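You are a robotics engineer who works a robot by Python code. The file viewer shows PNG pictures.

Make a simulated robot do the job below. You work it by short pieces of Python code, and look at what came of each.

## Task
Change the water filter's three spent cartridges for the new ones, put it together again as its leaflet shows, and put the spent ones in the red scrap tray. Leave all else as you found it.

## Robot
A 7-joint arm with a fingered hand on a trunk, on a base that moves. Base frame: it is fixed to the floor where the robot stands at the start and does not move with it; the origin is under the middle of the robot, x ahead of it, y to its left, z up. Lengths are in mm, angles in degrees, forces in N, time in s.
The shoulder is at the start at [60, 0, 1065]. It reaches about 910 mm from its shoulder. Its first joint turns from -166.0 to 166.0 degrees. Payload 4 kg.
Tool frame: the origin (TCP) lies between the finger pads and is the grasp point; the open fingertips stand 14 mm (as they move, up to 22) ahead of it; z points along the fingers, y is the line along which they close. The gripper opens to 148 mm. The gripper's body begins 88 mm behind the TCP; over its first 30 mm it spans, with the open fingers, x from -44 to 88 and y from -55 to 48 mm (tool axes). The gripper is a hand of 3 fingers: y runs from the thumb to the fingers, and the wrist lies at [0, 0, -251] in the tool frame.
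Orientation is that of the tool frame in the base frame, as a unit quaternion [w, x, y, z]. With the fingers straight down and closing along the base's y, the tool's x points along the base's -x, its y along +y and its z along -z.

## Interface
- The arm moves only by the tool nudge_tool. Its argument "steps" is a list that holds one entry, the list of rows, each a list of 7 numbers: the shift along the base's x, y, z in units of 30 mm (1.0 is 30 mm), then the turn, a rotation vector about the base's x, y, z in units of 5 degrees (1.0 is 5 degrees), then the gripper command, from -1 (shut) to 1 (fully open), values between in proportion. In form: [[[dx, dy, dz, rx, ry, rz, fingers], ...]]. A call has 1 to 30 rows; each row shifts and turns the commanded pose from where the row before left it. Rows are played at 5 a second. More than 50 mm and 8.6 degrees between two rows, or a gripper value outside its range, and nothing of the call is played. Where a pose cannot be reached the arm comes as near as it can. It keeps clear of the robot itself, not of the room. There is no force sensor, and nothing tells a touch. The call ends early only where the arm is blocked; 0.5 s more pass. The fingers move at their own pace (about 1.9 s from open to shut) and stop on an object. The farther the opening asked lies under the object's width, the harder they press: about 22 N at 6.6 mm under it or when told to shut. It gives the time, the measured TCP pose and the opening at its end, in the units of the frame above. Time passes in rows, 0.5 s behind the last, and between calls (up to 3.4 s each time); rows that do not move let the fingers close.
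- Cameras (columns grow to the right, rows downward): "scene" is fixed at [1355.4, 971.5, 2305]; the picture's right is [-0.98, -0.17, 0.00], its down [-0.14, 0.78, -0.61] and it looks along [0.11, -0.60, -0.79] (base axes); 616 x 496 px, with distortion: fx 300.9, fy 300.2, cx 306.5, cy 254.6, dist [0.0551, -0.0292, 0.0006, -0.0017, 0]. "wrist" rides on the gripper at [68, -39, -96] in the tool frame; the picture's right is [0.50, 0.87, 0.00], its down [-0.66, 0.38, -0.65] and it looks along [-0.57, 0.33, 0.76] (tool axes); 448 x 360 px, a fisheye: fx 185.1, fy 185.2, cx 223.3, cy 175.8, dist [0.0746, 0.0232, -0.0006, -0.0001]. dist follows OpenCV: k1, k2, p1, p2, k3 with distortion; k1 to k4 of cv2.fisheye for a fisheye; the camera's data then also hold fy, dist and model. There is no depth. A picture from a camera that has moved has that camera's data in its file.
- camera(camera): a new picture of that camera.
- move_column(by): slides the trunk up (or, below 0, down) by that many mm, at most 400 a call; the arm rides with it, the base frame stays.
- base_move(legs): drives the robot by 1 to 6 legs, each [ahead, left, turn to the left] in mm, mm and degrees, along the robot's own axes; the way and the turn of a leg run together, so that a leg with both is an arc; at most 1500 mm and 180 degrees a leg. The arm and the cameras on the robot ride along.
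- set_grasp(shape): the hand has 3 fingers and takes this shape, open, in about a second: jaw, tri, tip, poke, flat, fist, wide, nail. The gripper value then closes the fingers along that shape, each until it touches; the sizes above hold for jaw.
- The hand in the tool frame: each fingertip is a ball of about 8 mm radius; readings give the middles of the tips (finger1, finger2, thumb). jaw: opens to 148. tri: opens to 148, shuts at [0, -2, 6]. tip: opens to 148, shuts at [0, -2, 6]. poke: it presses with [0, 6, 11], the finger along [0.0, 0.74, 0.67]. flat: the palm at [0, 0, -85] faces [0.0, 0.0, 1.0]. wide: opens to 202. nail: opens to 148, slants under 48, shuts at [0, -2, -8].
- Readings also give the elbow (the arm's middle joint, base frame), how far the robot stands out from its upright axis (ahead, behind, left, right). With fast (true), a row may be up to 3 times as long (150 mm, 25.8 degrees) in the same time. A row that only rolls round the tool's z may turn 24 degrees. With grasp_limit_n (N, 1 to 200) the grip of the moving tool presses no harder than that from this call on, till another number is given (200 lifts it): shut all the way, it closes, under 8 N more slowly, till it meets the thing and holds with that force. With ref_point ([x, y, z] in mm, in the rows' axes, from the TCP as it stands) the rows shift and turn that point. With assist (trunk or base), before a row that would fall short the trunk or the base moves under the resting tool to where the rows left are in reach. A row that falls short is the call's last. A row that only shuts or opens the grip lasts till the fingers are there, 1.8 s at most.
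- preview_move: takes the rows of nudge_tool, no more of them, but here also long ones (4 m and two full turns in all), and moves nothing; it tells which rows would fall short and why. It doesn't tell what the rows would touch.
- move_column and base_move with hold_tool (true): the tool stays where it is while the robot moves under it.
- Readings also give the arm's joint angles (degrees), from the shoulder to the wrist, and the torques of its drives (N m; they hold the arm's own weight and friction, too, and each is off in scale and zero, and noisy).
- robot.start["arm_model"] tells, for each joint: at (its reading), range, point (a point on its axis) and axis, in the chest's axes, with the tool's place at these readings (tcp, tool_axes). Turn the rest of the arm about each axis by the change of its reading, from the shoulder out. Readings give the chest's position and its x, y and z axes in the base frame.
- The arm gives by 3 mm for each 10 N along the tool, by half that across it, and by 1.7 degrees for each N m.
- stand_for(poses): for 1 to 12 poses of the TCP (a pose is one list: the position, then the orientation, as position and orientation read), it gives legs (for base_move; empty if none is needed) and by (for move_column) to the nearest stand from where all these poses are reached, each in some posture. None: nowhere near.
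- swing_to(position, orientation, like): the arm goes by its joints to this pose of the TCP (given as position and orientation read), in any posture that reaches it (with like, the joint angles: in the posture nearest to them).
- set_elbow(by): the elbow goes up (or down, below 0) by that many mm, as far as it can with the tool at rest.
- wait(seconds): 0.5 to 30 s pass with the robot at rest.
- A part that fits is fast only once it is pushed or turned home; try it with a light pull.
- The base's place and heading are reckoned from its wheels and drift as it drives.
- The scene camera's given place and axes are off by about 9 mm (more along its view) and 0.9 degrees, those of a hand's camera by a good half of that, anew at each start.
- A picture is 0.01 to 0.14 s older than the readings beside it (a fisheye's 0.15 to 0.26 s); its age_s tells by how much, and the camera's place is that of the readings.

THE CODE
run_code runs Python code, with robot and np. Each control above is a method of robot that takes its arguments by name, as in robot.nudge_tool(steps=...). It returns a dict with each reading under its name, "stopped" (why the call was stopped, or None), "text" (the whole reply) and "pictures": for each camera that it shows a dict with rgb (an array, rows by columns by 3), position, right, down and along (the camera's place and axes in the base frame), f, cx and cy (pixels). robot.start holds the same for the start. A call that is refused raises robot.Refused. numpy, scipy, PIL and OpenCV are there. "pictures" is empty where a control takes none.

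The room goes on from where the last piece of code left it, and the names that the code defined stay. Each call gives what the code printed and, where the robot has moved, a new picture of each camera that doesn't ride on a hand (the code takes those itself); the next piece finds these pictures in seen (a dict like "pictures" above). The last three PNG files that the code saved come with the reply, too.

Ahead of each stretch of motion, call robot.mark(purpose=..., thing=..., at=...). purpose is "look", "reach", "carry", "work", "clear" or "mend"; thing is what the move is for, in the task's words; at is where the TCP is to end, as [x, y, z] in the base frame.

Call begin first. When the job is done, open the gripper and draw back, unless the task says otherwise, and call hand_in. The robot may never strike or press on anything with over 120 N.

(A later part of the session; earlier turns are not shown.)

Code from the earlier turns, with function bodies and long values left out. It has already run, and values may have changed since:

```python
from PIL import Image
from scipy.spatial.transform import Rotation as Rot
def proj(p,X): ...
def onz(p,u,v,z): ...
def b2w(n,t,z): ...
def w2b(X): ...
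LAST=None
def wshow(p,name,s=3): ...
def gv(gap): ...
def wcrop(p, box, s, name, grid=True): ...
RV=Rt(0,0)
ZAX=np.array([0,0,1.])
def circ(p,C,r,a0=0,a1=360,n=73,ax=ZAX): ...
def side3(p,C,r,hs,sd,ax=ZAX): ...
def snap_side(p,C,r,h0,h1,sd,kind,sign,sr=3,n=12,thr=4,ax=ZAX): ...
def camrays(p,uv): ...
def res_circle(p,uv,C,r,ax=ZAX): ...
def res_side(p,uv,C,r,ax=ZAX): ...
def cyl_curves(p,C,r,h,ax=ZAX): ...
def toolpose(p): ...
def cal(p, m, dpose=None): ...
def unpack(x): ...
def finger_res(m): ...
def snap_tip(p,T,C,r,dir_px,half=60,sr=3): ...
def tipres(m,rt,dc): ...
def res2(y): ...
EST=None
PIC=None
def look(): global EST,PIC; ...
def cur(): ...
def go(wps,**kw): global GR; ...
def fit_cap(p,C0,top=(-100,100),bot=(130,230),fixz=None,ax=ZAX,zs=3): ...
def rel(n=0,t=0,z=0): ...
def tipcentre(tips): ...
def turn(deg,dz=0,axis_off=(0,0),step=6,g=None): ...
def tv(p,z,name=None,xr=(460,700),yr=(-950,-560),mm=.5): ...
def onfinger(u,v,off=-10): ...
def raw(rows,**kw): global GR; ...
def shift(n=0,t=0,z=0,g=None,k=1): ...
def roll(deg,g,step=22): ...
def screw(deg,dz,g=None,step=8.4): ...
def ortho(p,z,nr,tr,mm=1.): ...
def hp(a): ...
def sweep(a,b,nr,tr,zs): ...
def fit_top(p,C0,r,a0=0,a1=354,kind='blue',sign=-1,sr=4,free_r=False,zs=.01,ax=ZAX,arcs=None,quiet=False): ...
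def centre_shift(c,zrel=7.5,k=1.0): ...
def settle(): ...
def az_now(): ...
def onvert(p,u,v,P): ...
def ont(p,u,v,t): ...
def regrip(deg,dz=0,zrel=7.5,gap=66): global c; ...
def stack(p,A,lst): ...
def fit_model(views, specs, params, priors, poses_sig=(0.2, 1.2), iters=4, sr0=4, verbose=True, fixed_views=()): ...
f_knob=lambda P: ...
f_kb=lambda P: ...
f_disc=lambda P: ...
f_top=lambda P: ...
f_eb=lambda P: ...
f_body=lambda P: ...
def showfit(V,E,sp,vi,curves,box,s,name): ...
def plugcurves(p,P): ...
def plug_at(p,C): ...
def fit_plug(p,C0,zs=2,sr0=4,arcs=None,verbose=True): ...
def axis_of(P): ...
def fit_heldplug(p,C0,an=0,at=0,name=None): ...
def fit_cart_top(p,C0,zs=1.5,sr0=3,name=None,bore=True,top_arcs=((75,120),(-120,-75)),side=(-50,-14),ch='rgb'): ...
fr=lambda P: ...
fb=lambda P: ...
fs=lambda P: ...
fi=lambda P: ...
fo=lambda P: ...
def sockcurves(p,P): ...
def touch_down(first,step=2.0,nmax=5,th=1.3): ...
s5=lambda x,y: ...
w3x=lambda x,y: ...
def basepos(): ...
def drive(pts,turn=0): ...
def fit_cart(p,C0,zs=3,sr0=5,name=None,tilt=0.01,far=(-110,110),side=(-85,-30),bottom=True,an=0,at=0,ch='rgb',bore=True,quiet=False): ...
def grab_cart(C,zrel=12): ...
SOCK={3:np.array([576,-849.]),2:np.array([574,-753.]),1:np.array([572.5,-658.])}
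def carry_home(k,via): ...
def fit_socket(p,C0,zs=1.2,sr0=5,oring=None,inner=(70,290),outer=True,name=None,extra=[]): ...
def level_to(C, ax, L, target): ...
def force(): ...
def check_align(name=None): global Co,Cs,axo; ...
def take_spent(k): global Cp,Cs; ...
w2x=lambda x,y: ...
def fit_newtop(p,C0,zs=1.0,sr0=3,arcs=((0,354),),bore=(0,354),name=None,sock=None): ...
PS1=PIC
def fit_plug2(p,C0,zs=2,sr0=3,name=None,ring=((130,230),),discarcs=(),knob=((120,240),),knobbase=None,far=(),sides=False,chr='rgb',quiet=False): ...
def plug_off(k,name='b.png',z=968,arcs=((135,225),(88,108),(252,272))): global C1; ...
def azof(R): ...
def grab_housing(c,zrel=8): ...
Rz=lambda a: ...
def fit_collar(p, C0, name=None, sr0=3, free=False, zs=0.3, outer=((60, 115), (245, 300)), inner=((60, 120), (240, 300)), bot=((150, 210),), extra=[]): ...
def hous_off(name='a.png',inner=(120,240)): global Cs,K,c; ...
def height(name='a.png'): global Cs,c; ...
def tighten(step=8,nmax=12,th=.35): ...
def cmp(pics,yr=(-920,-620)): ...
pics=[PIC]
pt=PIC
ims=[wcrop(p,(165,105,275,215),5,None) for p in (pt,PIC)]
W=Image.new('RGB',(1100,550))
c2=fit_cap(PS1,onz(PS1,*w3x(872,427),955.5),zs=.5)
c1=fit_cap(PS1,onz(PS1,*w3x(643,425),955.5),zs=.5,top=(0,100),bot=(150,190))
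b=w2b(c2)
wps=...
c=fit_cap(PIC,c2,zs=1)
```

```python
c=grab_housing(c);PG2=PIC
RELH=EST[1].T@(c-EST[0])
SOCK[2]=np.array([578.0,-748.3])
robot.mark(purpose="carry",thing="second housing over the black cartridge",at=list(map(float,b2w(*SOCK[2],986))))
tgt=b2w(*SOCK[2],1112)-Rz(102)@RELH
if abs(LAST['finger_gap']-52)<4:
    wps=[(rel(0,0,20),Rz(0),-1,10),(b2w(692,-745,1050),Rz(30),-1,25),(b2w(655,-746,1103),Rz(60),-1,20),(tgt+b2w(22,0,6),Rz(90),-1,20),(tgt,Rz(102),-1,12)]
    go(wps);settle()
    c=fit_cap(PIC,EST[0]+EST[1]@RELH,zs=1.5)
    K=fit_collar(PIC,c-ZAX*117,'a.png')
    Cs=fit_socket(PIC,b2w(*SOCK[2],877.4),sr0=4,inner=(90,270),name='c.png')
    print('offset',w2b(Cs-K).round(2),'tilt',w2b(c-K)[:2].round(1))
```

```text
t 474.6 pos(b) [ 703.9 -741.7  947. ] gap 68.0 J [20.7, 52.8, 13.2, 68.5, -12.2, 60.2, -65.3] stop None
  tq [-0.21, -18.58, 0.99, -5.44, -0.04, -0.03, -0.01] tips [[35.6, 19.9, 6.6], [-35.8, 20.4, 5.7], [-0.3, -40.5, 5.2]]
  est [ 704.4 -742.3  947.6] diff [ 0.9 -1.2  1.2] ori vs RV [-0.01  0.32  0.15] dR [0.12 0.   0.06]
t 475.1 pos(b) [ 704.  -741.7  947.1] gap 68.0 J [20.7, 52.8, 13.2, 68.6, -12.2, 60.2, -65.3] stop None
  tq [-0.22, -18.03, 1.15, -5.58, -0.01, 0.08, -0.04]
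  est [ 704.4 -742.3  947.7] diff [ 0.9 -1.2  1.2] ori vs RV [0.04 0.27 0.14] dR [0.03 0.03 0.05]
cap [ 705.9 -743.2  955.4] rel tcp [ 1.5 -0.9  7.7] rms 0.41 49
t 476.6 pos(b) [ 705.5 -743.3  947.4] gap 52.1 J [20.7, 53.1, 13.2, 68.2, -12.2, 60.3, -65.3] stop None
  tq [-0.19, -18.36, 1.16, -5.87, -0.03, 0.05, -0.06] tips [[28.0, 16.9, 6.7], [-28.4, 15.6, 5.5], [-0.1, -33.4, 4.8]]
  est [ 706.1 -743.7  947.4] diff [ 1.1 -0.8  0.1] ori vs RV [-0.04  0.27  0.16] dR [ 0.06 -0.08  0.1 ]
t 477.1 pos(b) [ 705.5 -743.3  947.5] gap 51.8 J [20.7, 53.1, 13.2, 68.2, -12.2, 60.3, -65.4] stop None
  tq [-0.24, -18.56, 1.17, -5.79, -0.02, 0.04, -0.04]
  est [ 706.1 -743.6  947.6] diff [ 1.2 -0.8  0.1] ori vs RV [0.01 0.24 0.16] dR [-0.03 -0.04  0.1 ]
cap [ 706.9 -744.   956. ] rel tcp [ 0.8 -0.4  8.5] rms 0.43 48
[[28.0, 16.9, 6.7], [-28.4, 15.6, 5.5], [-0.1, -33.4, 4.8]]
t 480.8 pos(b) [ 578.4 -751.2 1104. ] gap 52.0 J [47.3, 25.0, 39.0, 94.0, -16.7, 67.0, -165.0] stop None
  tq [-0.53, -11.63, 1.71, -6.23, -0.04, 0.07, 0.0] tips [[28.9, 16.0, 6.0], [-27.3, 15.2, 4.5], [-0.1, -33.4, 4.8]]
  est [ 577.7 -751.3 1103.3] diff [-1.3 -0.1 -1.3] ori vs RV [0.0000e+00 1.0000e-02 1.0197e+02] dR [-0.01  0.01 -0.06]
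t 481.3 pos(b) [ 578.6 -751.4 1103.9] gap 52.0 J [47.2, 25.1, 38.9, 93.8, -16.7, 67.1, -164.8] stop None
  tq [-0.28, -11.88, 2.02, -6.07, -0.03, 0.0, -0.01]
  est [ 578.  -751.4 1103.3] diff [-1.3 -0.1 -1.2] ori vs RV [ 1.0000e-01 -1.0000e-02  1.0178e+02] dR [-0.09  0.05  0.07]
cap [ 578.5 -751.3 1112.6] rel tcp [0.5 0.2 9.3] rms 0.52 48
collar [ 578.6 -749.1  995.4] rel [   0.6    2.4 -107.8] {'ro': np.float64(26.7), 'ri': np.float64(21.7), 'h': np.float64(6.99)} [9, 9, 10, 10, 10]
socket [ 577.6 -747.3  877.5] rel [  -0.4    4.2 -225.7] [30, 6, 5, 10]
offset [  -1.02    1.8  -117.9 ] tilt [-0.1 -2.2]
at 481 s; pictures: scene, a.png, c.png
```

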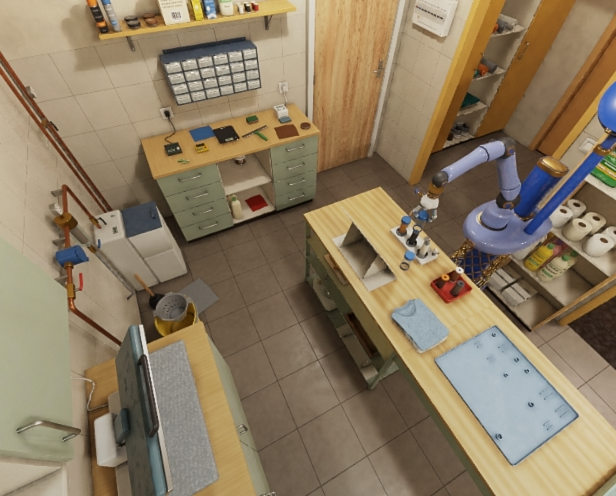

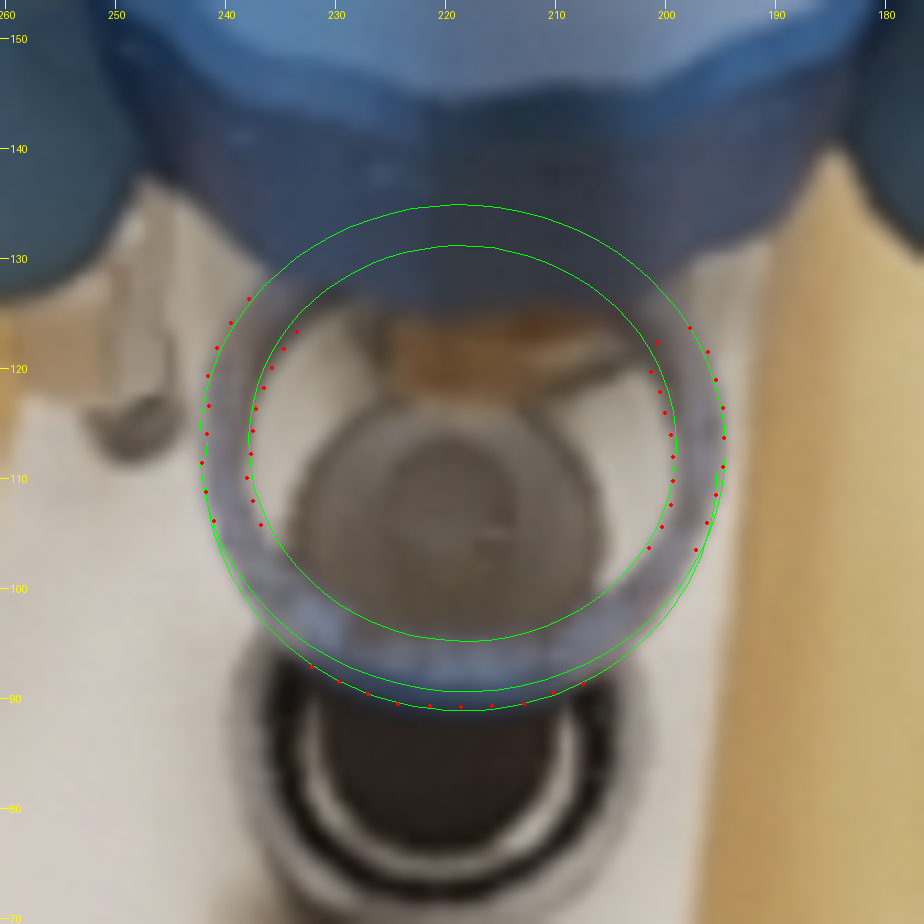

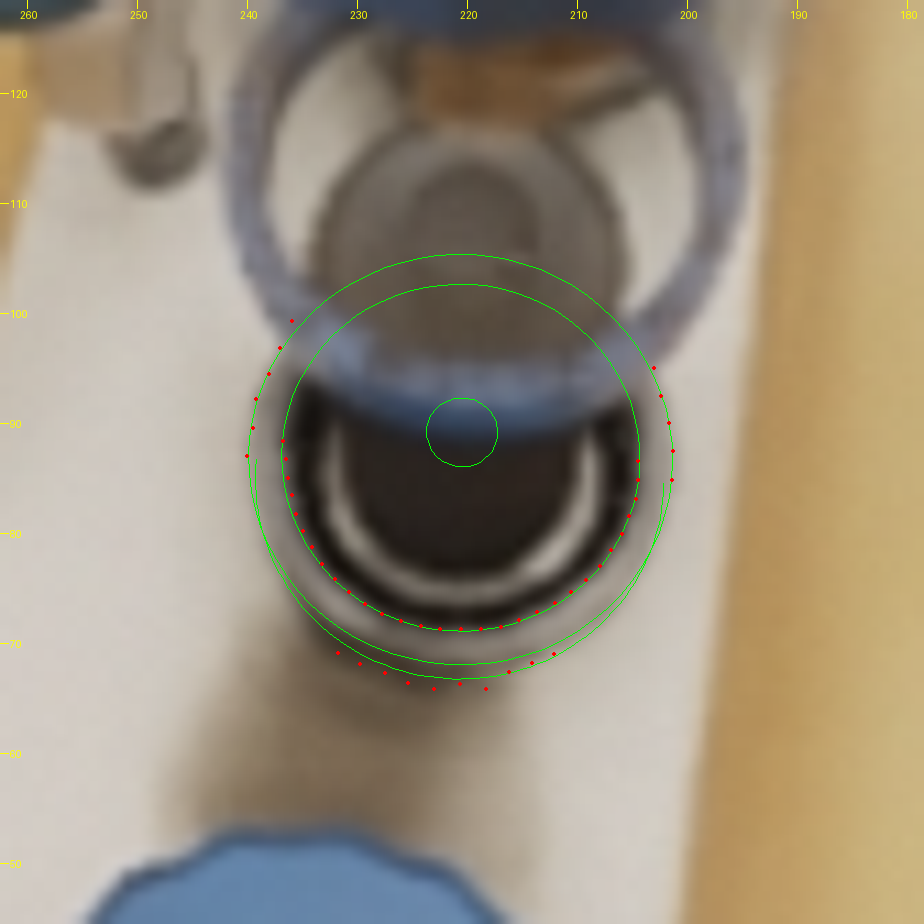

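```python
RELK=EST[1].T@(K-(c-ZAX*117));T0=LAST['joint torques']
raw(shift(-1.0,1.9,-11)+shift(0,0,-10)+shift(0,0,-14,None,3));print(force())
if force()<2:
    raw(shift(0,0,-73,None,5));settle();d=hous_off()
```

```text
t 482.6 pos(b) [ 576.5 -749.  1069.5] gap 52.0 J [46.3, 27.2, 37.9, 97.2, -18.5, 62.0, -163.2] stop None
  tq [0.17, -12.87, 2.22, -5.45, -0.03, -0.09, -0.06] tips [[29.6, 16.7, 5.8], [-27.3, 15.2, 4.5], [-0.1, -33.4, 4.8]]
  est [ 577.9 -749.6 1069. ] diff [ 2.7 -1.2 -1.1] ori vs RV [ 5.0000e-02 -6.0000e-02  1.0176e+02] dR [-0.08 -0.06  0.02]
0.3
t 484.0 pos(b) [ 575.7 -747.8  995.6] gap 52.0 J [43.8, 33.1, 34.7, 102.4, -23.2, 51.8, -159.4] stop None
  tq [-0.18, -13.83, 2.43, -4.99, -0.06, -0.07, 0.01] tips [[29.6, 16.7, 5.8], [-27.3, 15.2, 4.5], [-0.1, -33.4, 4.8]]
  est [ 576.3 -749.   995.9] diff [ 1.  -2.3  0.5] ori vs RV [ 1.200e-01 -4.000e-02  1.018e+02] dR [-0.03  0.06  0.11]
t 484.5 pos(b) [ 575.7 -747.7  995.9] gap 52.0 J [43.8, 33.1, 34.7, 102.5, -23.2, 51.8, -159.4] stop None
  tq [-0.13, -13.66, 2.36, -5.27, -0.04, 0.02, -0.03]
  est [ 576.2 -748.9  996.2] diff [ 0.9 -2.4  0.5] ori vs RV [ 5.000e-02 -1.000e-02  1.018e+02] dR [0.08 0.06 0.1 ]
cap [ 576.4 -748.5 1005.1] rel tcp [0.3 0.3 9. ] rms 0.47 48
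collar [ 577.6 -747.7  888.2] rel [   1.5    1.2 -108. ] {'ro': np.float64(26.7), 'ri': np.float64(21.7), 'h': np.float64(7.01)} [9, 9, 10]
socket [ 576.5 -748.4  878.6] rel [   0.3    0.5 -117.6] [20, 6, 6, 10]
offset [-1.19 -0.7  -9.59] tilt mm [-1.2 -0.8] F -0.0
at 485 s; pictures: scene, a.png, c.png
```

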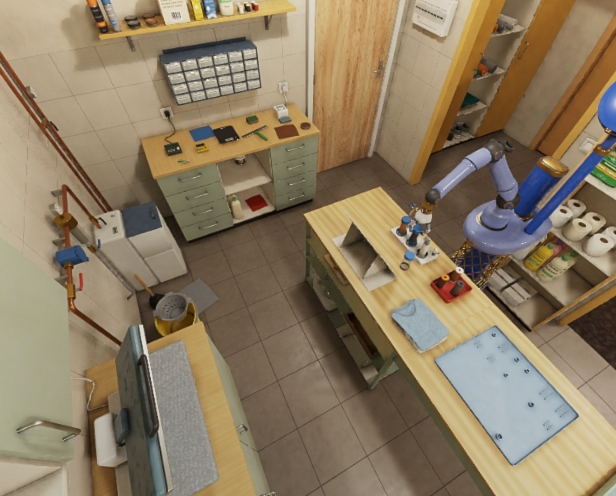

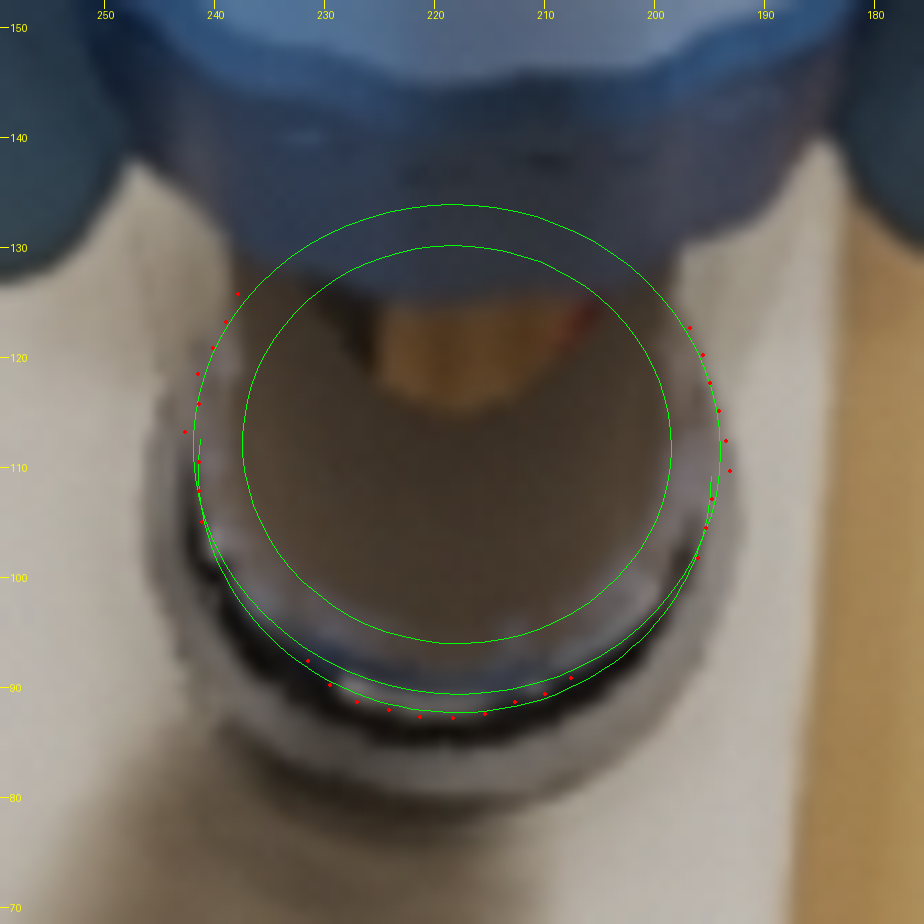

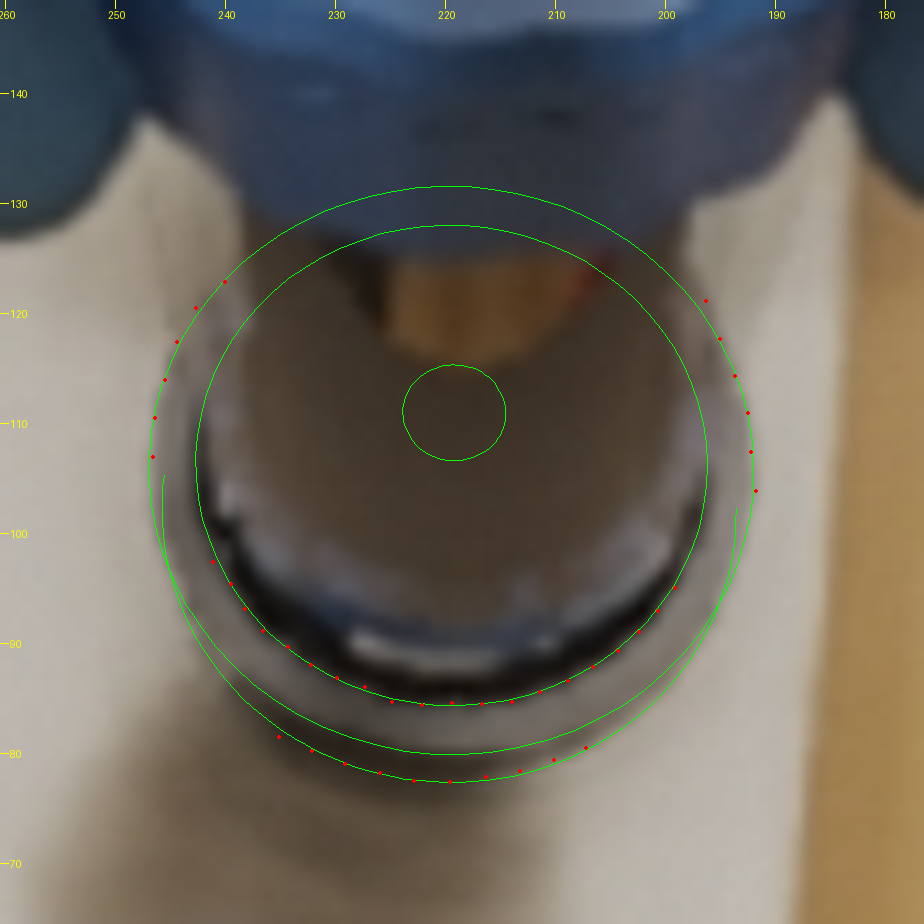

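```python
raw(shift(-.6,-.9,-3)+shift(0,0,-9,None,3)+shift());print('F',force())
for k in range(4):
    if force()>2.5: break
    raw(shift(0,0,-1.5)+shift());print('F',force())
h=height()
```

```text
t 485.6 pos(b) [ 576.  -750.   985.8] gap 52.0 J [43.5, 34.1, 34.1, 103.0, -24.0, 50.3, -158.9] stop None
  tq [-0.04, -12.9, 1.32, -4.11, -0.24, 0.13, 0.03] tips [[28.2, 16.6, 6.0], [-28.3, 16.1, 5.2], [-0.1, -33.4, 4.8]]
  est [ 577.2 -749.7  985.6] diff [ 2.4  0.7 -0.3] ori vs RV [-2.000e-02 -2.000e-02  1.019e+02] dR [ 0.   -0.05 -0.02]
F 2.9
cap [ 577.4 -749.3  994.7] rel tcp [0.2 0.3 9. ] rms 0.45 48
socket [ 578.8 -748.4  877.4] rel [   1.5    1.2 -108.2] [16, 6, 6, 10]
cap above ring [-1.3, -0.9, 117.3]
at 486 s; pictures: scene, a.png
```

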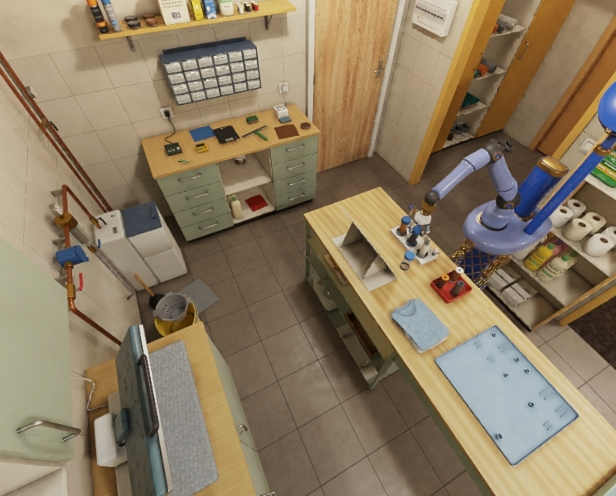

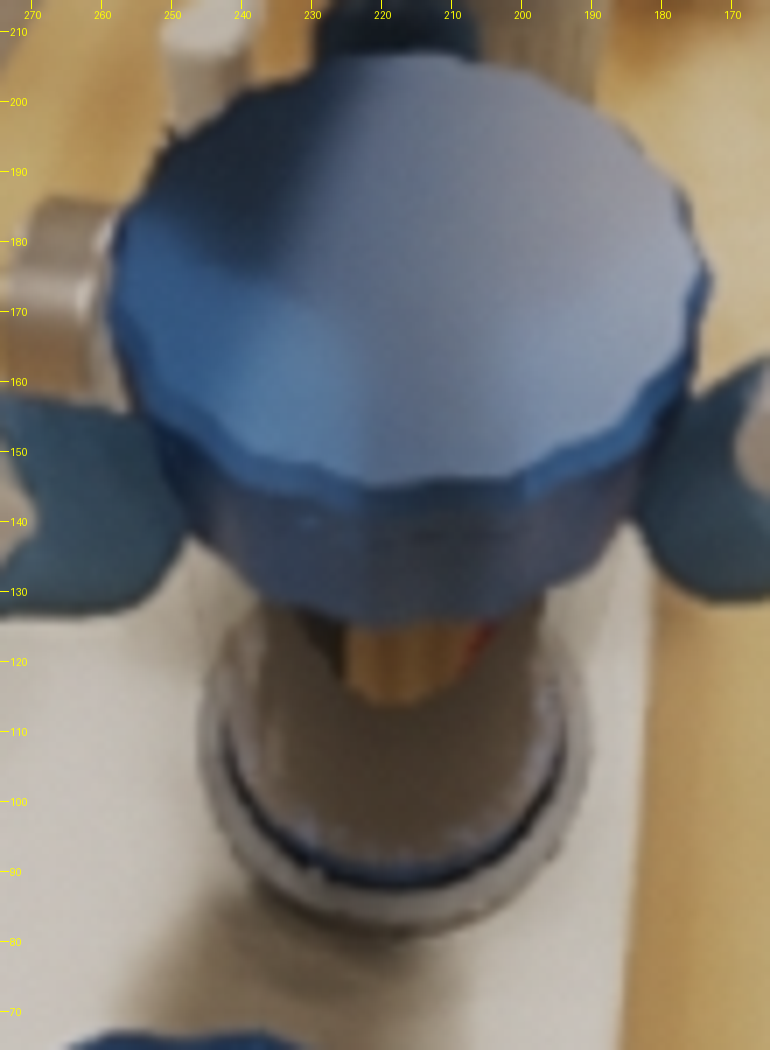

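```python
robot.mark(purpose="work",thing="screw the second housing home",at=list(map(float,rel(0,0,-6))))
rows=screw(-364,-2.2,-1,step=16)
s0=b2w(.7,.5,0)/30/4
rows=[[r[0]+(s0[0] if i<4 else 0),r[1]+(s0[1] if i<4 else 0)]+r[2:] for i,r in enumerate(rows)]
raw(rows,fast=True);settle();h=height()
```

```text
t 490.7 pos(b) [ 577.  -748.4  983.5] gap 52.6 J [-19.1, 40.3, -49.9, 102.9, 37.3, 54.8, 157.0] stop None
  tq [-0.72, -11.8, -3.68, -4.31, 0.16, 0.03, 0.02] tips [[29.0, 15.9, 5.9], [-26.7, 16.8, 4.8], [-0.1, -33.4, 4.8]]
  est [ 577.  -748.5  983.4] diff [ 0.1 -0.3 -0.2] ori vs RV [-9.000e-02  5.000e-02  9.754e+01] dR [ 0.05  0.01 -0.07]
t 491.2 pos(b) [ 577.1 -748.4  983.5] gap 52.6 J [-19.1, 40.3, -50.0, 102.9, 37.2, 54.9, 157.0] stop None
  tq [-0.27, -12.19, -3.49, -4.05, 0.14, -0.08, 0.0]
  est [ 577.  -748.5  983.4] diff [-0.1 -0.1 -0.2] ori vs RV [-8.000e-02  7.000e-02  9.755e+01] dR [ 0.04  0.03 -0.04]
cap [ 576.9 -747.8  992.5] rel tcp [-0.1  0.7  9.1] rms 0.4 46
socket [ 577.2 -747.6  878.4] rel [   0.2    0.9 -105. ] [16, 6, 6, 10]
cap above ring [-0.4, -0.2, 114.1]
at 491 s; pictures: scene, a.png
```

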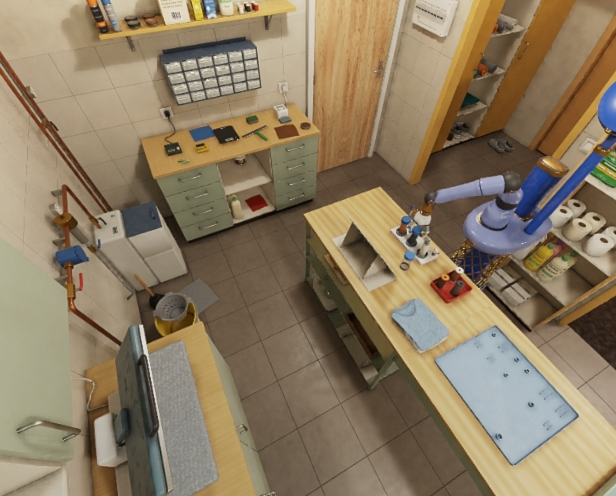

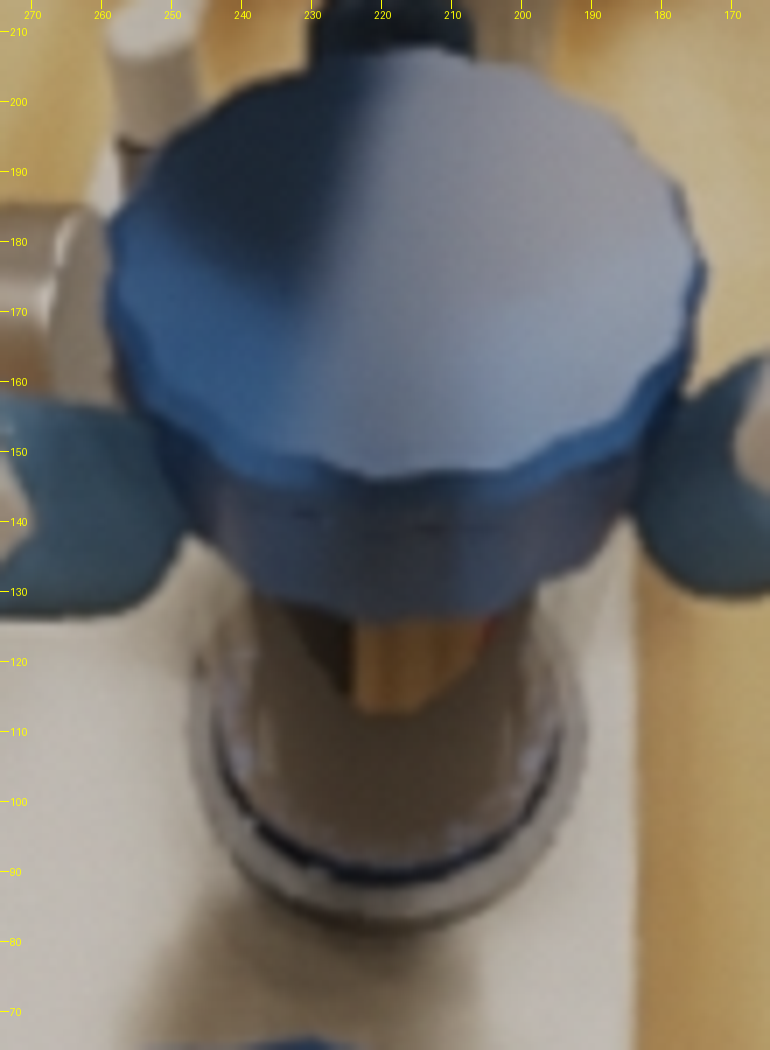

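```python
regrip(370,2.0,zrel=8,gap=66)
raw(screw(-372,-2.1,-1,step=16),fast=True);h=height(None)
if h<113.2 and abs(LAST['joint torques'][6])<.2:
    regrip(372,0,zrel=8,gap=66)
    raw(screw(-304,-1.8,-1,step=16),fast=True);print(LAST['joint torques'][6])
```

```text
t 496.2 pos(b) [ 578.2 -749.1  983.8] gap 66.0 J [44.8, 35.1, 36.4, 102.6, -26.2, 51.1, -163.2] stop None
  tq [0.24, -13.44, 2.62, -4.65, 0.04, -0.05, -0.04] tips [[35.9, 21.1, 5.8], [-35.4, 20.8, 6.3], [-0.1, -40.5, 5.7]]
  est [ 578.6 -749.   984.2] diff [0.9 0.2 0.7] ori vs RV [ -0.     0.24 108.02] dR [ 0.04 -0.1  -0.11]
t 496.7 pos(b) [ 578.1 -749.2  984. ] gap 66.0 J [44.8, 35.1, 36.4, 102.6, -26.2, 51.1, -163.1] stop None
  tq [-0.36, -13.35, 2.49, -4.78, -0.03, 0.0, -0.01]
  est [ 578.5 -749.1  984.1] diff [0.7 0.2 0.2] ori vs RV [4.000e-02 1.600e-01 1.078e+02] dR [-0.1   0.    0.08]
cap [ 577.2 -748.8  992.2] rel tcp [-1.3  0.3  8.1] rms 0.42 48
t 498.2 pos(b) [ 575.8 -748.   983.8] gap 50.6 J [44.8, 35.0, 36.3, 102.9, -26.2, 50.8, -162.9] stop None
  tq [-0.8, -13.59, 2.98, -4.57, 0.18, 0.14, -0.05] tips [[28.7, 17.9, 5.6], [-26.9, 16.6, 5.1], [-0.2, -32.1, 5.9]]
  est [ 576.4 -748.7  983.4] diff [ 1.  -1.4 -0.8] ori vs RV [  0.     0.13 107.8 ] dR [-0.1  -0.08  0.08]
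t 503.4 pos(b) [ 576.4 -748.2  981.2] gap 51.0 J [-18.9, 40.1, -49.5, 103.3, 37.4, 54.4, 158.7] stop None
  tq [-0.64, -12.28, -3.79, -3.78, -0.19, 0.61, -0.01] tips [[29.4, 16.4, 6.3], [-26.9, 16.6, 5.1], [-0.5, -32.7, 6.0]]
  est [ 577.1 -747.8  981.1] diff [ 1.5  0.7 -0.3] ori vs RV [ 0.1  -0.36 95.67] dR [ 0.04  0.03 -0.04]
cap [ 577.  -747.8  990.2] rel tcp [-0.1  0.   9.1] rms 0.44 47
socket [ 577.1 -747.5  878.3] rel [   0.     0.3 -102.7] [16, 6, 6, 10]
cap above ring [-0.2, -0.2, 111.9]
t 508.3 pos(b) [ 578.  -749.2  982. ] gap 66.0 J [45.4, 35.6, 37.1, 102.8, -27.0, 50.9, -162.7] stop None
  tq [-0.36, -13.26, 2.3, -4.62, 0.04, -0.11, 0.0] tips [[34.5, 19.4, 6.4], [-34.5, 19.8, 4.3], [0.0, -41.2, 5.2]]
  est [ 578.  -748.8  981.9] diff [ 0.   0.8 -0.2] ori vs RV [6.0000e-02 1.8000e-01 1.0808e+02] dR [-0.11  0.05  0.15]
t 508.8 pos(b) [ 578.  -749.2  982. ] gap 66.0 J [45.4, 35.5, 37.0, 102.8, -26.9, 50.9, -162.4] stop None
  tq [-0.38, -13.57, 2.5, -4.7, 0.0, -0.05, 0.0]
  est [ 577.4 -748.9  981.7] diff [-1.1  0.5 -0.7] ori vs RV [5.0000e-02 1.3000e-01 1.0776e+02] dR [-0.04 -0.01  0.  ]
cap [ 576.6 -748.4  990.5] rel tcp [-0.8  0.5  8.8] rms 0.45 50
t 510.4 pos(b) [ 574.2 -749.6  982.4] gap 50.8 J [45.6, 35.3, 37.1, 103.2, -26.9, 50.7, -162.5] stop None
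  tq [0.03, -13.39, 2.32, -4.84, -0.06, 0.44, -0.01] tips [[28.1, 17.3, 6.1], [-27.4, 15.9, 5.5], [0.1, -33.3, 4.9]]
  est [ 575.3 -749.3  981.9] diff [ 2.2  0.6 -1.1] ori vs RV [6.0000e-02 1.5000e-01 1.0772e+02] dR [-0.06  0.02  0.13]
t 514.6 pos(b) [ 575.5 -749.2  979.7] gap 51.5 J [-8.4, 34.6, -33.9, 103.3, 24.4, 49.6, 100.8] stop None
  tq [-1.42, -13.33, -2.01, -5.67, 0.63, -0.53, -0.05] tips [[28.6, 17.1, 5.3], [-26.2, 17.1, 5.3], [0.9, -32.2, 4.7]]
  est [ 575.8 -749.   979.3] diff [ 0.5  0.4 -0.9] ori vs RV [3.0000e-02 9.0000e-02 1.6352e+02] dR [-0.12  0.07  0.08]
-0.05
at 515 s; pictures: scene
```

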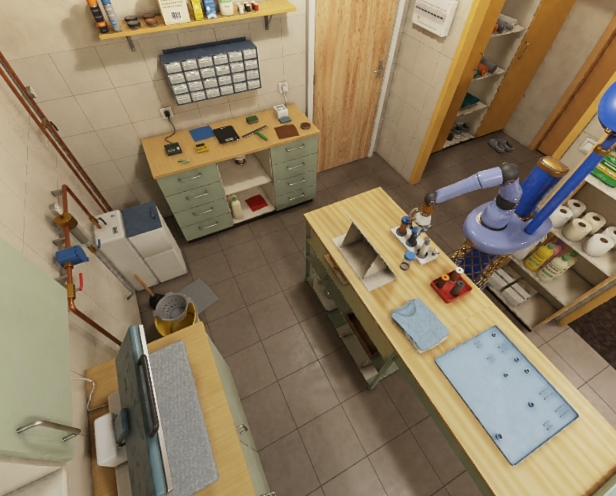

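```python
def finish(first=24,target=.66):
    pics=[PIC]
    tighten(first,1,9)
    for k in range(8):
        q=LAST['joint torques'][6]
        if q>target-.04 or LAST['joint angles'][6]>170 or LAST['stopped']: break
        st=float(np.clip((target-q)/.0155*(.5 if q<.25 else 1),4,16))
        tighten(st,1,9);pics.append(PIC)
    look();pics.append(PIC);return pics
pics=finish();cmp(pics,(-900,-600));h=height(None)
```

```text
t 515.6 pos(b) [ 575.7 -749.   979.5] gap 51.3 J [-12.4, 36.2, -39.4, 103.4, 28.8, 50.7, 121.3] stop None
   az 139.7 tq7 0.05 [[29.8, 16.1, 5.5], [-26.2, 17.1, 5.3], [-0.7, -33.3, 4.7]]
  est [ 576.2 -748.8  979.3] diff [ 1.1  0.4 -0.3] ori vs RV [-2.0000e-02  2.8000e-01  1.3973e+02] dR [ 0.05 -0.1   0.06]
t 516.5 pos(b) [ 575.5 -747.9  979.7] gap 51.7 J [-14.9, 37.5, -43.0, 103.5, 31.6, 51.6, 134.5] stop None
   az 124.4 tq7 0.19 [[29.8, 16.1, 5.5], [-25.8, 17.1, 4.8], [-0.7, -33.3, 4.7]]
  est [ 576.4 -747.5  979.9] diff [1.8 0.8 0.3] ori vs RV [ -0.27   0.28 124.4 ] dR [-0.01  0.16 -0.09]
t 517.4 pos(b) [ 575.7 -747.7  979.8] gap 51.6 J [-17.0, 38.8, -46.2, 103.4, 34.6, 52.8, 147.3] stop None
   az 109.2 tq7 0.44 [[30.3, 15.3, 5.3], [-25.8, 17.1, 4.8], [-0.7, -33.3, 4.7]]
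  est [ 576.3 -747.6  978.8] diff [ 1.2  0.1 -2. ] ori vs RV [-8.000e-02 -1.000e-01  1.092e+02] dR [-0.02  0.01  0.1 ]
t 518.3 pos(b) [ 575.7 -748.4  979.7] gap 51.6 J [-18.9, 40.3, -49.3, 103.4, 37.1, 54.1, 159.4] stop None
   az 95.4 tq7 0.54 [[29.8, 14.1, 4.8], [-25.8, 18.0, 5.2], [-0.7, -33.3, 4.7]]
  est [ 576.6 -748.4  979.4] diff [ 1.8  0.1 -0.7] ori vs RV [1.000e-02 1.200e-01 9.535e+01] dR [-0.09 -0.07 -0.05]
t 519.0 pos(b) [ 575.7 -748.7  980.2] gap 51.2 J [-19.7, 40.8, -50.8, 103.6, 38.8, 54.5, 165.5] stop None
   az 87.7 tq7 0.68 [[29.5, 13.5, 5.8], [-24.5, 18.9, 4.9], [-0.7, -33.3, 4.7]]
  est [ 576.5 -748.4  980.5] diff [1.5 0.7 0.5] ori vs RV [-5.000e-02 -3.100e-01  8.767e+01] dR [-0.21 -0.11  0.01]
  est [ 576.5 -748.4  980.5] diff [1.5 0.7 0.5] ori vs RV [-5.000e-02 -3.100e-01  8.767e+01] dR [-0.21 -0.11  0.01]
cap [ 577.  -748.2  989.7] rel tcp [0.5 0.2 9.3] rms 0.43 46
socket [ 577.8 -747.4  878.9] rel [   1.3    1.  -101.6] [16, 6, 6, 10]
cap above ring [-0.9, -0.8, 110.9]
at 519 s; pictures: scene, a.png, b.png
```

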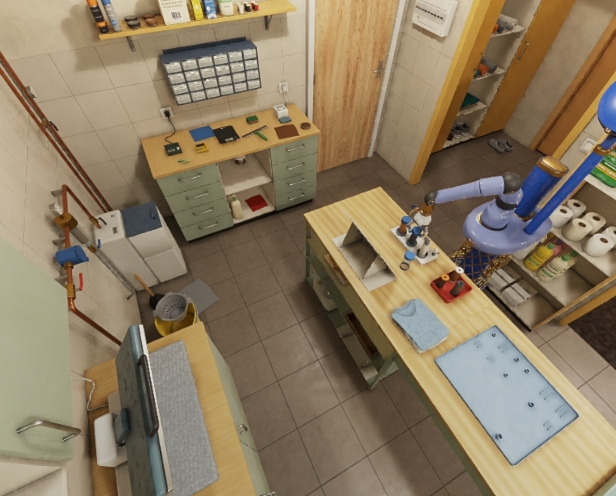

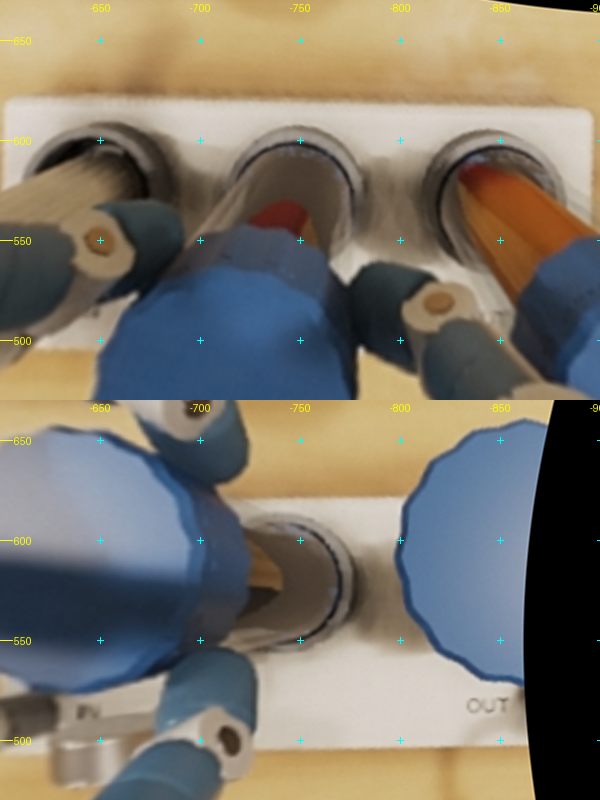

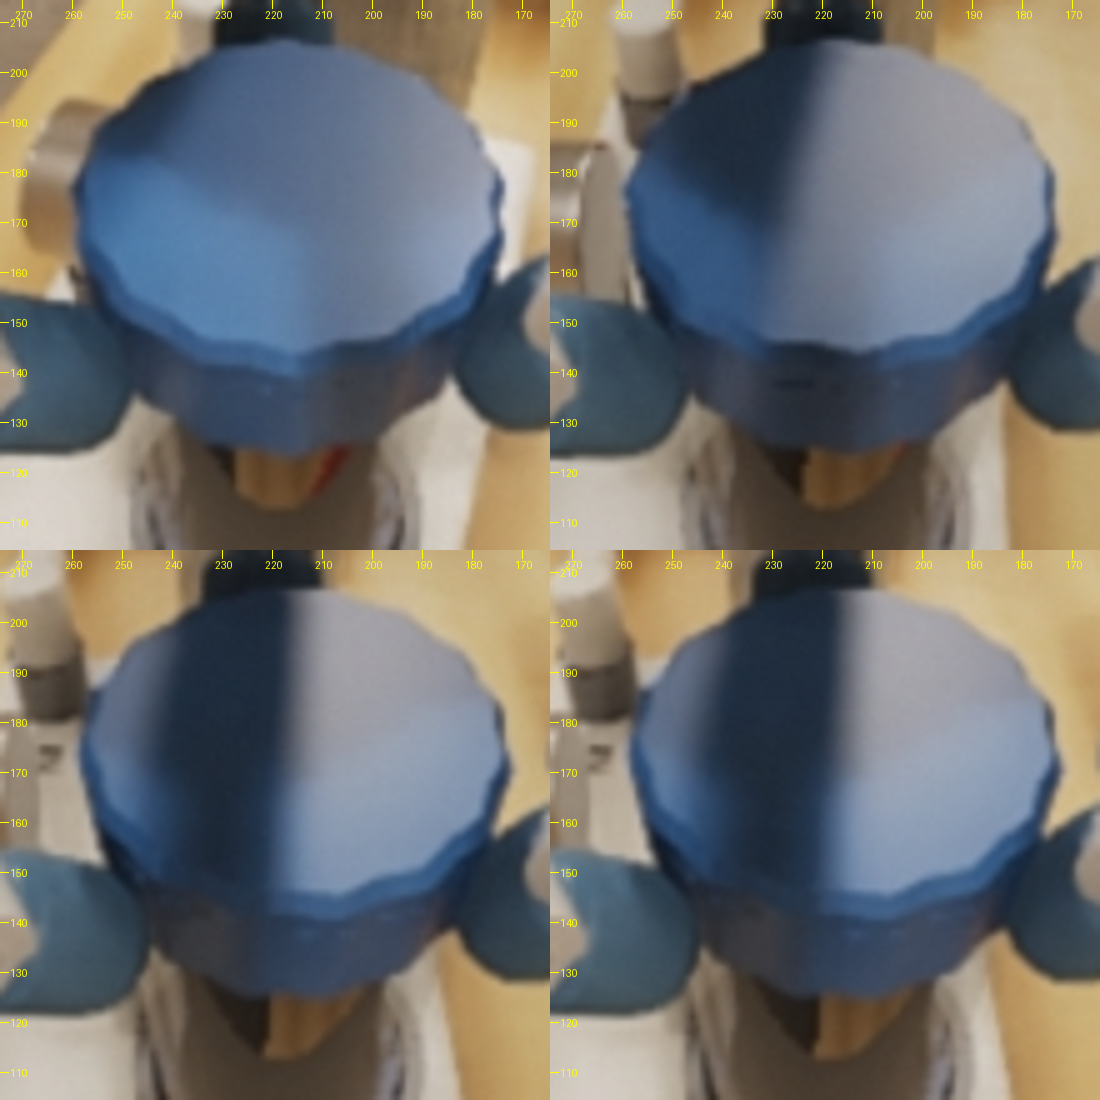

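```python
robot.mark(purpose="clear",thing="second housing",at=list(map(float,rel(0,0,40))))
raw(shift(0,0,0,gv(65))+shift(0,0,0,gv(65)))
c1=fit_cap(PG2,onz(PG2,*proj(PG2,c1)[0],955.5),zs=.5,top=(-60,100),bot=(170,230)) if False else b2w(703.5,-636,955.5)
b=w2b(c1)
robot.mark(purpose="reach",thing="first housing",at=list(map(float,c1-ZAX*8)))
wps=[(rel(0,0,38),Rz(-260),gv(65),13,13),(b2w(612,-720,1026),Rz(-180),gv(68),20,19),(b2w(660,-675,1020),Rz(-90),gv(68),20,19),(b2w(b[0]-4,b[1]-3,1003),Rz(-12),gv(68),20,19),(b2w(b[0],b[1],995),Rz(0),gv(68),20,12)]
go(wps,fast=True);settle()
c=fit_cap(PIC,c1,zs=1);wshow(PIC,'b.png',2)
```

```text
t 520.3 pos(b) [ 575.3 -748.4  980. ] gap 65.0 J [-19.9, 40.9, -51.1, 103.6, 39.0, 54.7, 166.6] stop None
  tq [-0.2, -12.85, -4.13, -4.45, -0.02, -0.01, -0.04] tips [[35.4, 19.4, 6.2], [-34.7, 19.8, 5.4], [0.3, -41.0, 6.3]]
  est [ 575.8 -748.   980.1] diff [1.  0.9 0.2] ori vs RV [-4.000e-02 -3.100e-01  8.653e+01] dR [ 0.03 -0.05  0.18]
t 524.6 pos(b) [ 703.1 -636.3  994.9] gap 68.1 J [9.2, 46.2, 10.5, 71.9, -8.0, 62.7, -57.2] stop None
  tq [0.08, -17.17, 0.95, -5.65, -0.04, -0.03, -0.03] tips [[35.5, 21.3, 5.9], [-36.2, 21.2, 5.5], [-0.3, -41.9, 6.1]]
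  est [ 703.4 -636.   994.4] diff [ 0.7  0.5 -1.1] ori vs RV [0.51 0.07 0.41] dR [ 0.06 -0.06  0.14]
t 525.1 pos(b) [ 703.1 -636.3  995. ] gap 68.1 J [9.2, 46.1, 10.5, 72.0, -8.0, 62.6, -57.1] stop None
  tq [-0.31, -17.43, 0.64, -5.57, 0.0, 0.05, 0.0]
  est [ 703.5 -636.   994.4] diff [ 0.7  0.5 -1.1] ori vs RV [0.47 0.01 0.27] dR [0.12 0.01 0.08]
cap [ 704.2 -636.7  955.7] rel tcp [  0.7  -0.7 -38.8] rms 0.32 50
at 525 s; pictures: scene, b.png
```

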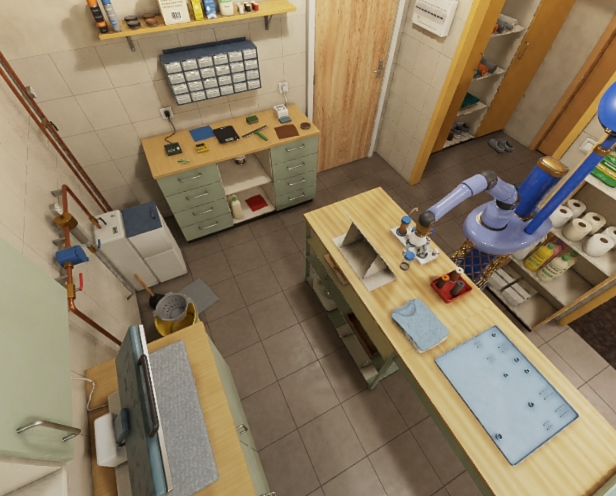

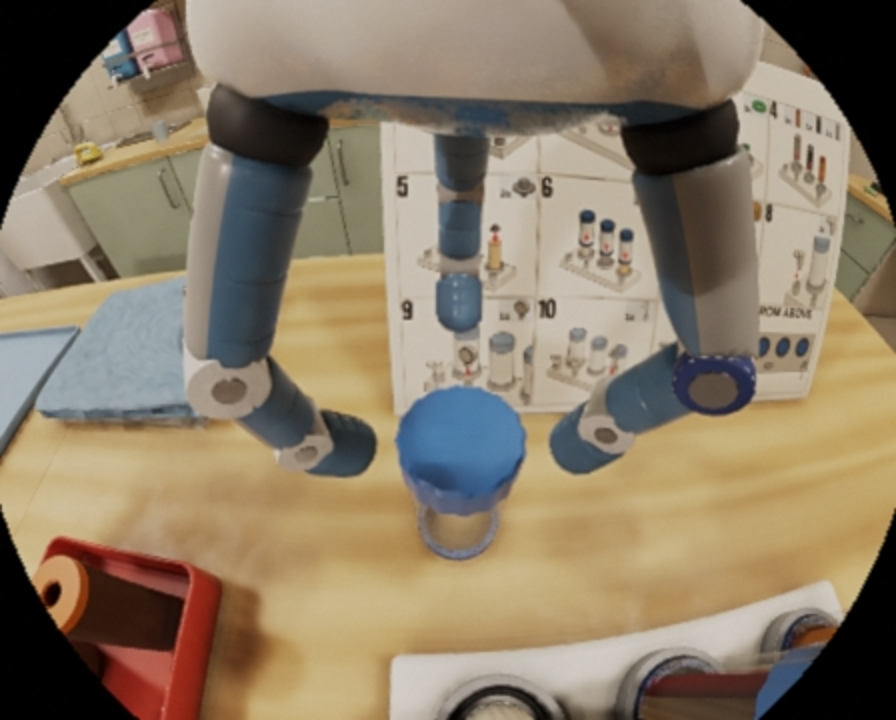

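```python
def grab_housing(c,zrel=8):
    d=w2b(c-EST[0]);dz=d[2]-zrel
    rows=shift(d[0]*.7,d[1]*.7,-14,None,1);rv=np.degrees(Rot.from_matrix(RV@EST[1].T).as_rotvec())/5
    rows=[rows[0][:3]+list(rv)+rows[0][6:]]
    raw(rows+shift(0,0,dz+14,None,3));settle()
    c=fit_cap(PIC,c,zs=1.5);dn,dt,dz=centre_shift(c,zrel,.6)
    raw(shift(dn,dt,dz*.5,-1)+shift(0,0,0,-1,5));settle()
    c=fit_cap(PIC,c,zs=1.5);print(LAST['fingertips']);return c
c=grab_housing(c);PG1=PIC
RELH=EST[1].T@(c-EST[0])
SOCK[1]=np.array([575.2,-653.0])
robot.mark(purpose="carry",thing="first housing over the white cartridge",at=list(map(float,b2w(*SOCK[1],986))))
tgt=b2w(*SOCK[1],1112)-Rz(108)@RELH
if abs(LAST['finger_gap']-52)<4:
    wps=[(rel(0,0,20),Rz(0),-1,10),(b2w(690,-638,1050),Rz(32),-1,25),(b2w(652,-644,1103),Rz(64),-1,20),(tgt+b2w(22,2,6),Rz(95),-1,20),(tgt,Rz(108),-1,12)]
    go(wps);settle()
    c=fit_cap(PIC,EST[0]+EST[1]@RELH,zs=1.5)
    K=fit_collar(PIC,c-ZAX*117,'a.png')
    Cs=fit_socket(PIC,b2w(*SOCK[1],877.4),sr0=4,inner=(90,270),name='c.png')
    print('offset',w2b(Cs-K).round(2),'tilt',w2b(c-K)[:2].round(1))
```

```text
t 526.2 pos(b) [ 702.6 -639.4  945.7] gap 68.1 J [8.6, 50.0, 9.6, 73.9, -9.0, 56.8, -55.9] stop None
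  tq [-0.28, -18.14, 0.77, -5.22, -0.03, -0.02, -0.03] tips [[35.5, 21.3, 5.9], [-36.2, 21.2, 5.5], [-0.3, -41.9, 6.1]]
  est [ 703.2 -638.4  945.4] diff [ 1.4  2.2 -0.5] ori vs RV [-0.27  0.03 -0.28] dR [-0.03 -0.   -0.11]
t 526.7 pos(b) [ 702.6 -639.4  946.1] gap 68.1 J [8.6, 49.9, 9.6, 74.0, -9.0, 56.8, -55.9] stop None
  tq [-0.07, -17.89, 0.76, -5.39, 0.0, 0.04, -0.03]
  est [ 703.3 -638.3  945.9] diff [ 1.4  2.2 -0.5] ori vs RV [-0.21 -0.03 -0.28] dR [-0.11  0.01 -0.11]
cap [ 703.4 -637.4  955.2] rel tcp [0.1 0.9 9.4] rms 0.47 50
t 529.1 pos(b) [ 704.6 -636.9  947.5] gap 51.6 J [8.5, 49.9, 9.6, 73.8, -9.0, 56.9, -55.8] stop None
  tq [-0.16, -18.03, 0.85, -5.79, -0.02, 0.09, -0.03] tips [[29.5, 18.7, 5.1], [-28.0, 16.4, 5.2], [0.6, -32.2, 4.9]]
  est [ 704.4 -636.6  946.8] diff [-0.5  0.6 -1.5] ori vs RV [-0.19  0.01 -0.29] dR [-0.06  0.09 -0.13]
t 529.6 pos(b) [ 704.7 -636.8  947.5] gap 51.6 J [8.5, 49.9, 9.6, 73.8, -9.0, 56.9, -55.8] stop None
  tq [-0.07, -18.19, 0.72, -5.7, -0.02, 0.04, -0.03]
  est [ 704.4 -636.5  946.8] diff [-0.5  0.5 -1.5] ori vs RV [-0.19  0.01 -0.29] dR [-0.06  0.09 -0.13]
cap [ 705.1 -636.   955.7] rel tcp [0.6 0.6 8.9] rms 0.45 50
[[29.5, 18.7, 5.1], [-28.0, 16.4, 5.2], [0.6, -32.2, 4.9]]
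t 533.9 pos(b) [ 574.5 -653.3 1104.4] gap 19.2 J [35.1, 20.5, 36.8, 98.8, -13.3, 64.9, -161.3] stop None
  tq [-0.71, -10.57, 1.29, -5.95, -0.05, 0.05, 0.0] tips [[6.0, 2.2, 8.5], [-7.0, 2.6, 8.6], [-0.1, -32.6, 6.1]]
  est [ 575.  -652.9 1105.1] diff [1.  0.7 1.4] ori vs RV [ -0.15  -0.21 108.16] dR [-0.02  0.01 -0.02]
t 535.1 pos(b) [ 574.6 -653.3 1104.3] gap 0.0 J [35.0, 20.6, 36.8, 98.7, -13.3, 65.0, -161.1] stop None
  tq [-0.18, -10.9, 1.58, -5.77, -0.03, 0.0, -0.03]
  est [ 575.2 -653.  1105.1] diff [1.1 0.7 1.5] ori vs RV [-1.0000e-01 -1.5000e-01  1.0808e+02] dR [ 0.03 -0.08  0.02]
cap [ 573.3 -647.6 1108.7] rel tcp [-1.9  5.4  3.7] rms 1.19 15
collar [ 570.9 -649.   991.8] rel [  -4.3    4.  -113.3] {'ro': np.float64(26.7), 'ri': np.float64(21.7), 'h': np.float64(7.0)} [9, 1, 7, 7, 10]
socket [ 575.1 -652.4  877.3] rel [  -0.     0.6 -227.8] [30, 6, 6, 10]
offset [   4.29   -3.45 -114.52] tilt [2.4 1.3]
at 535 s; pictures: scene, a.png, c.png
```

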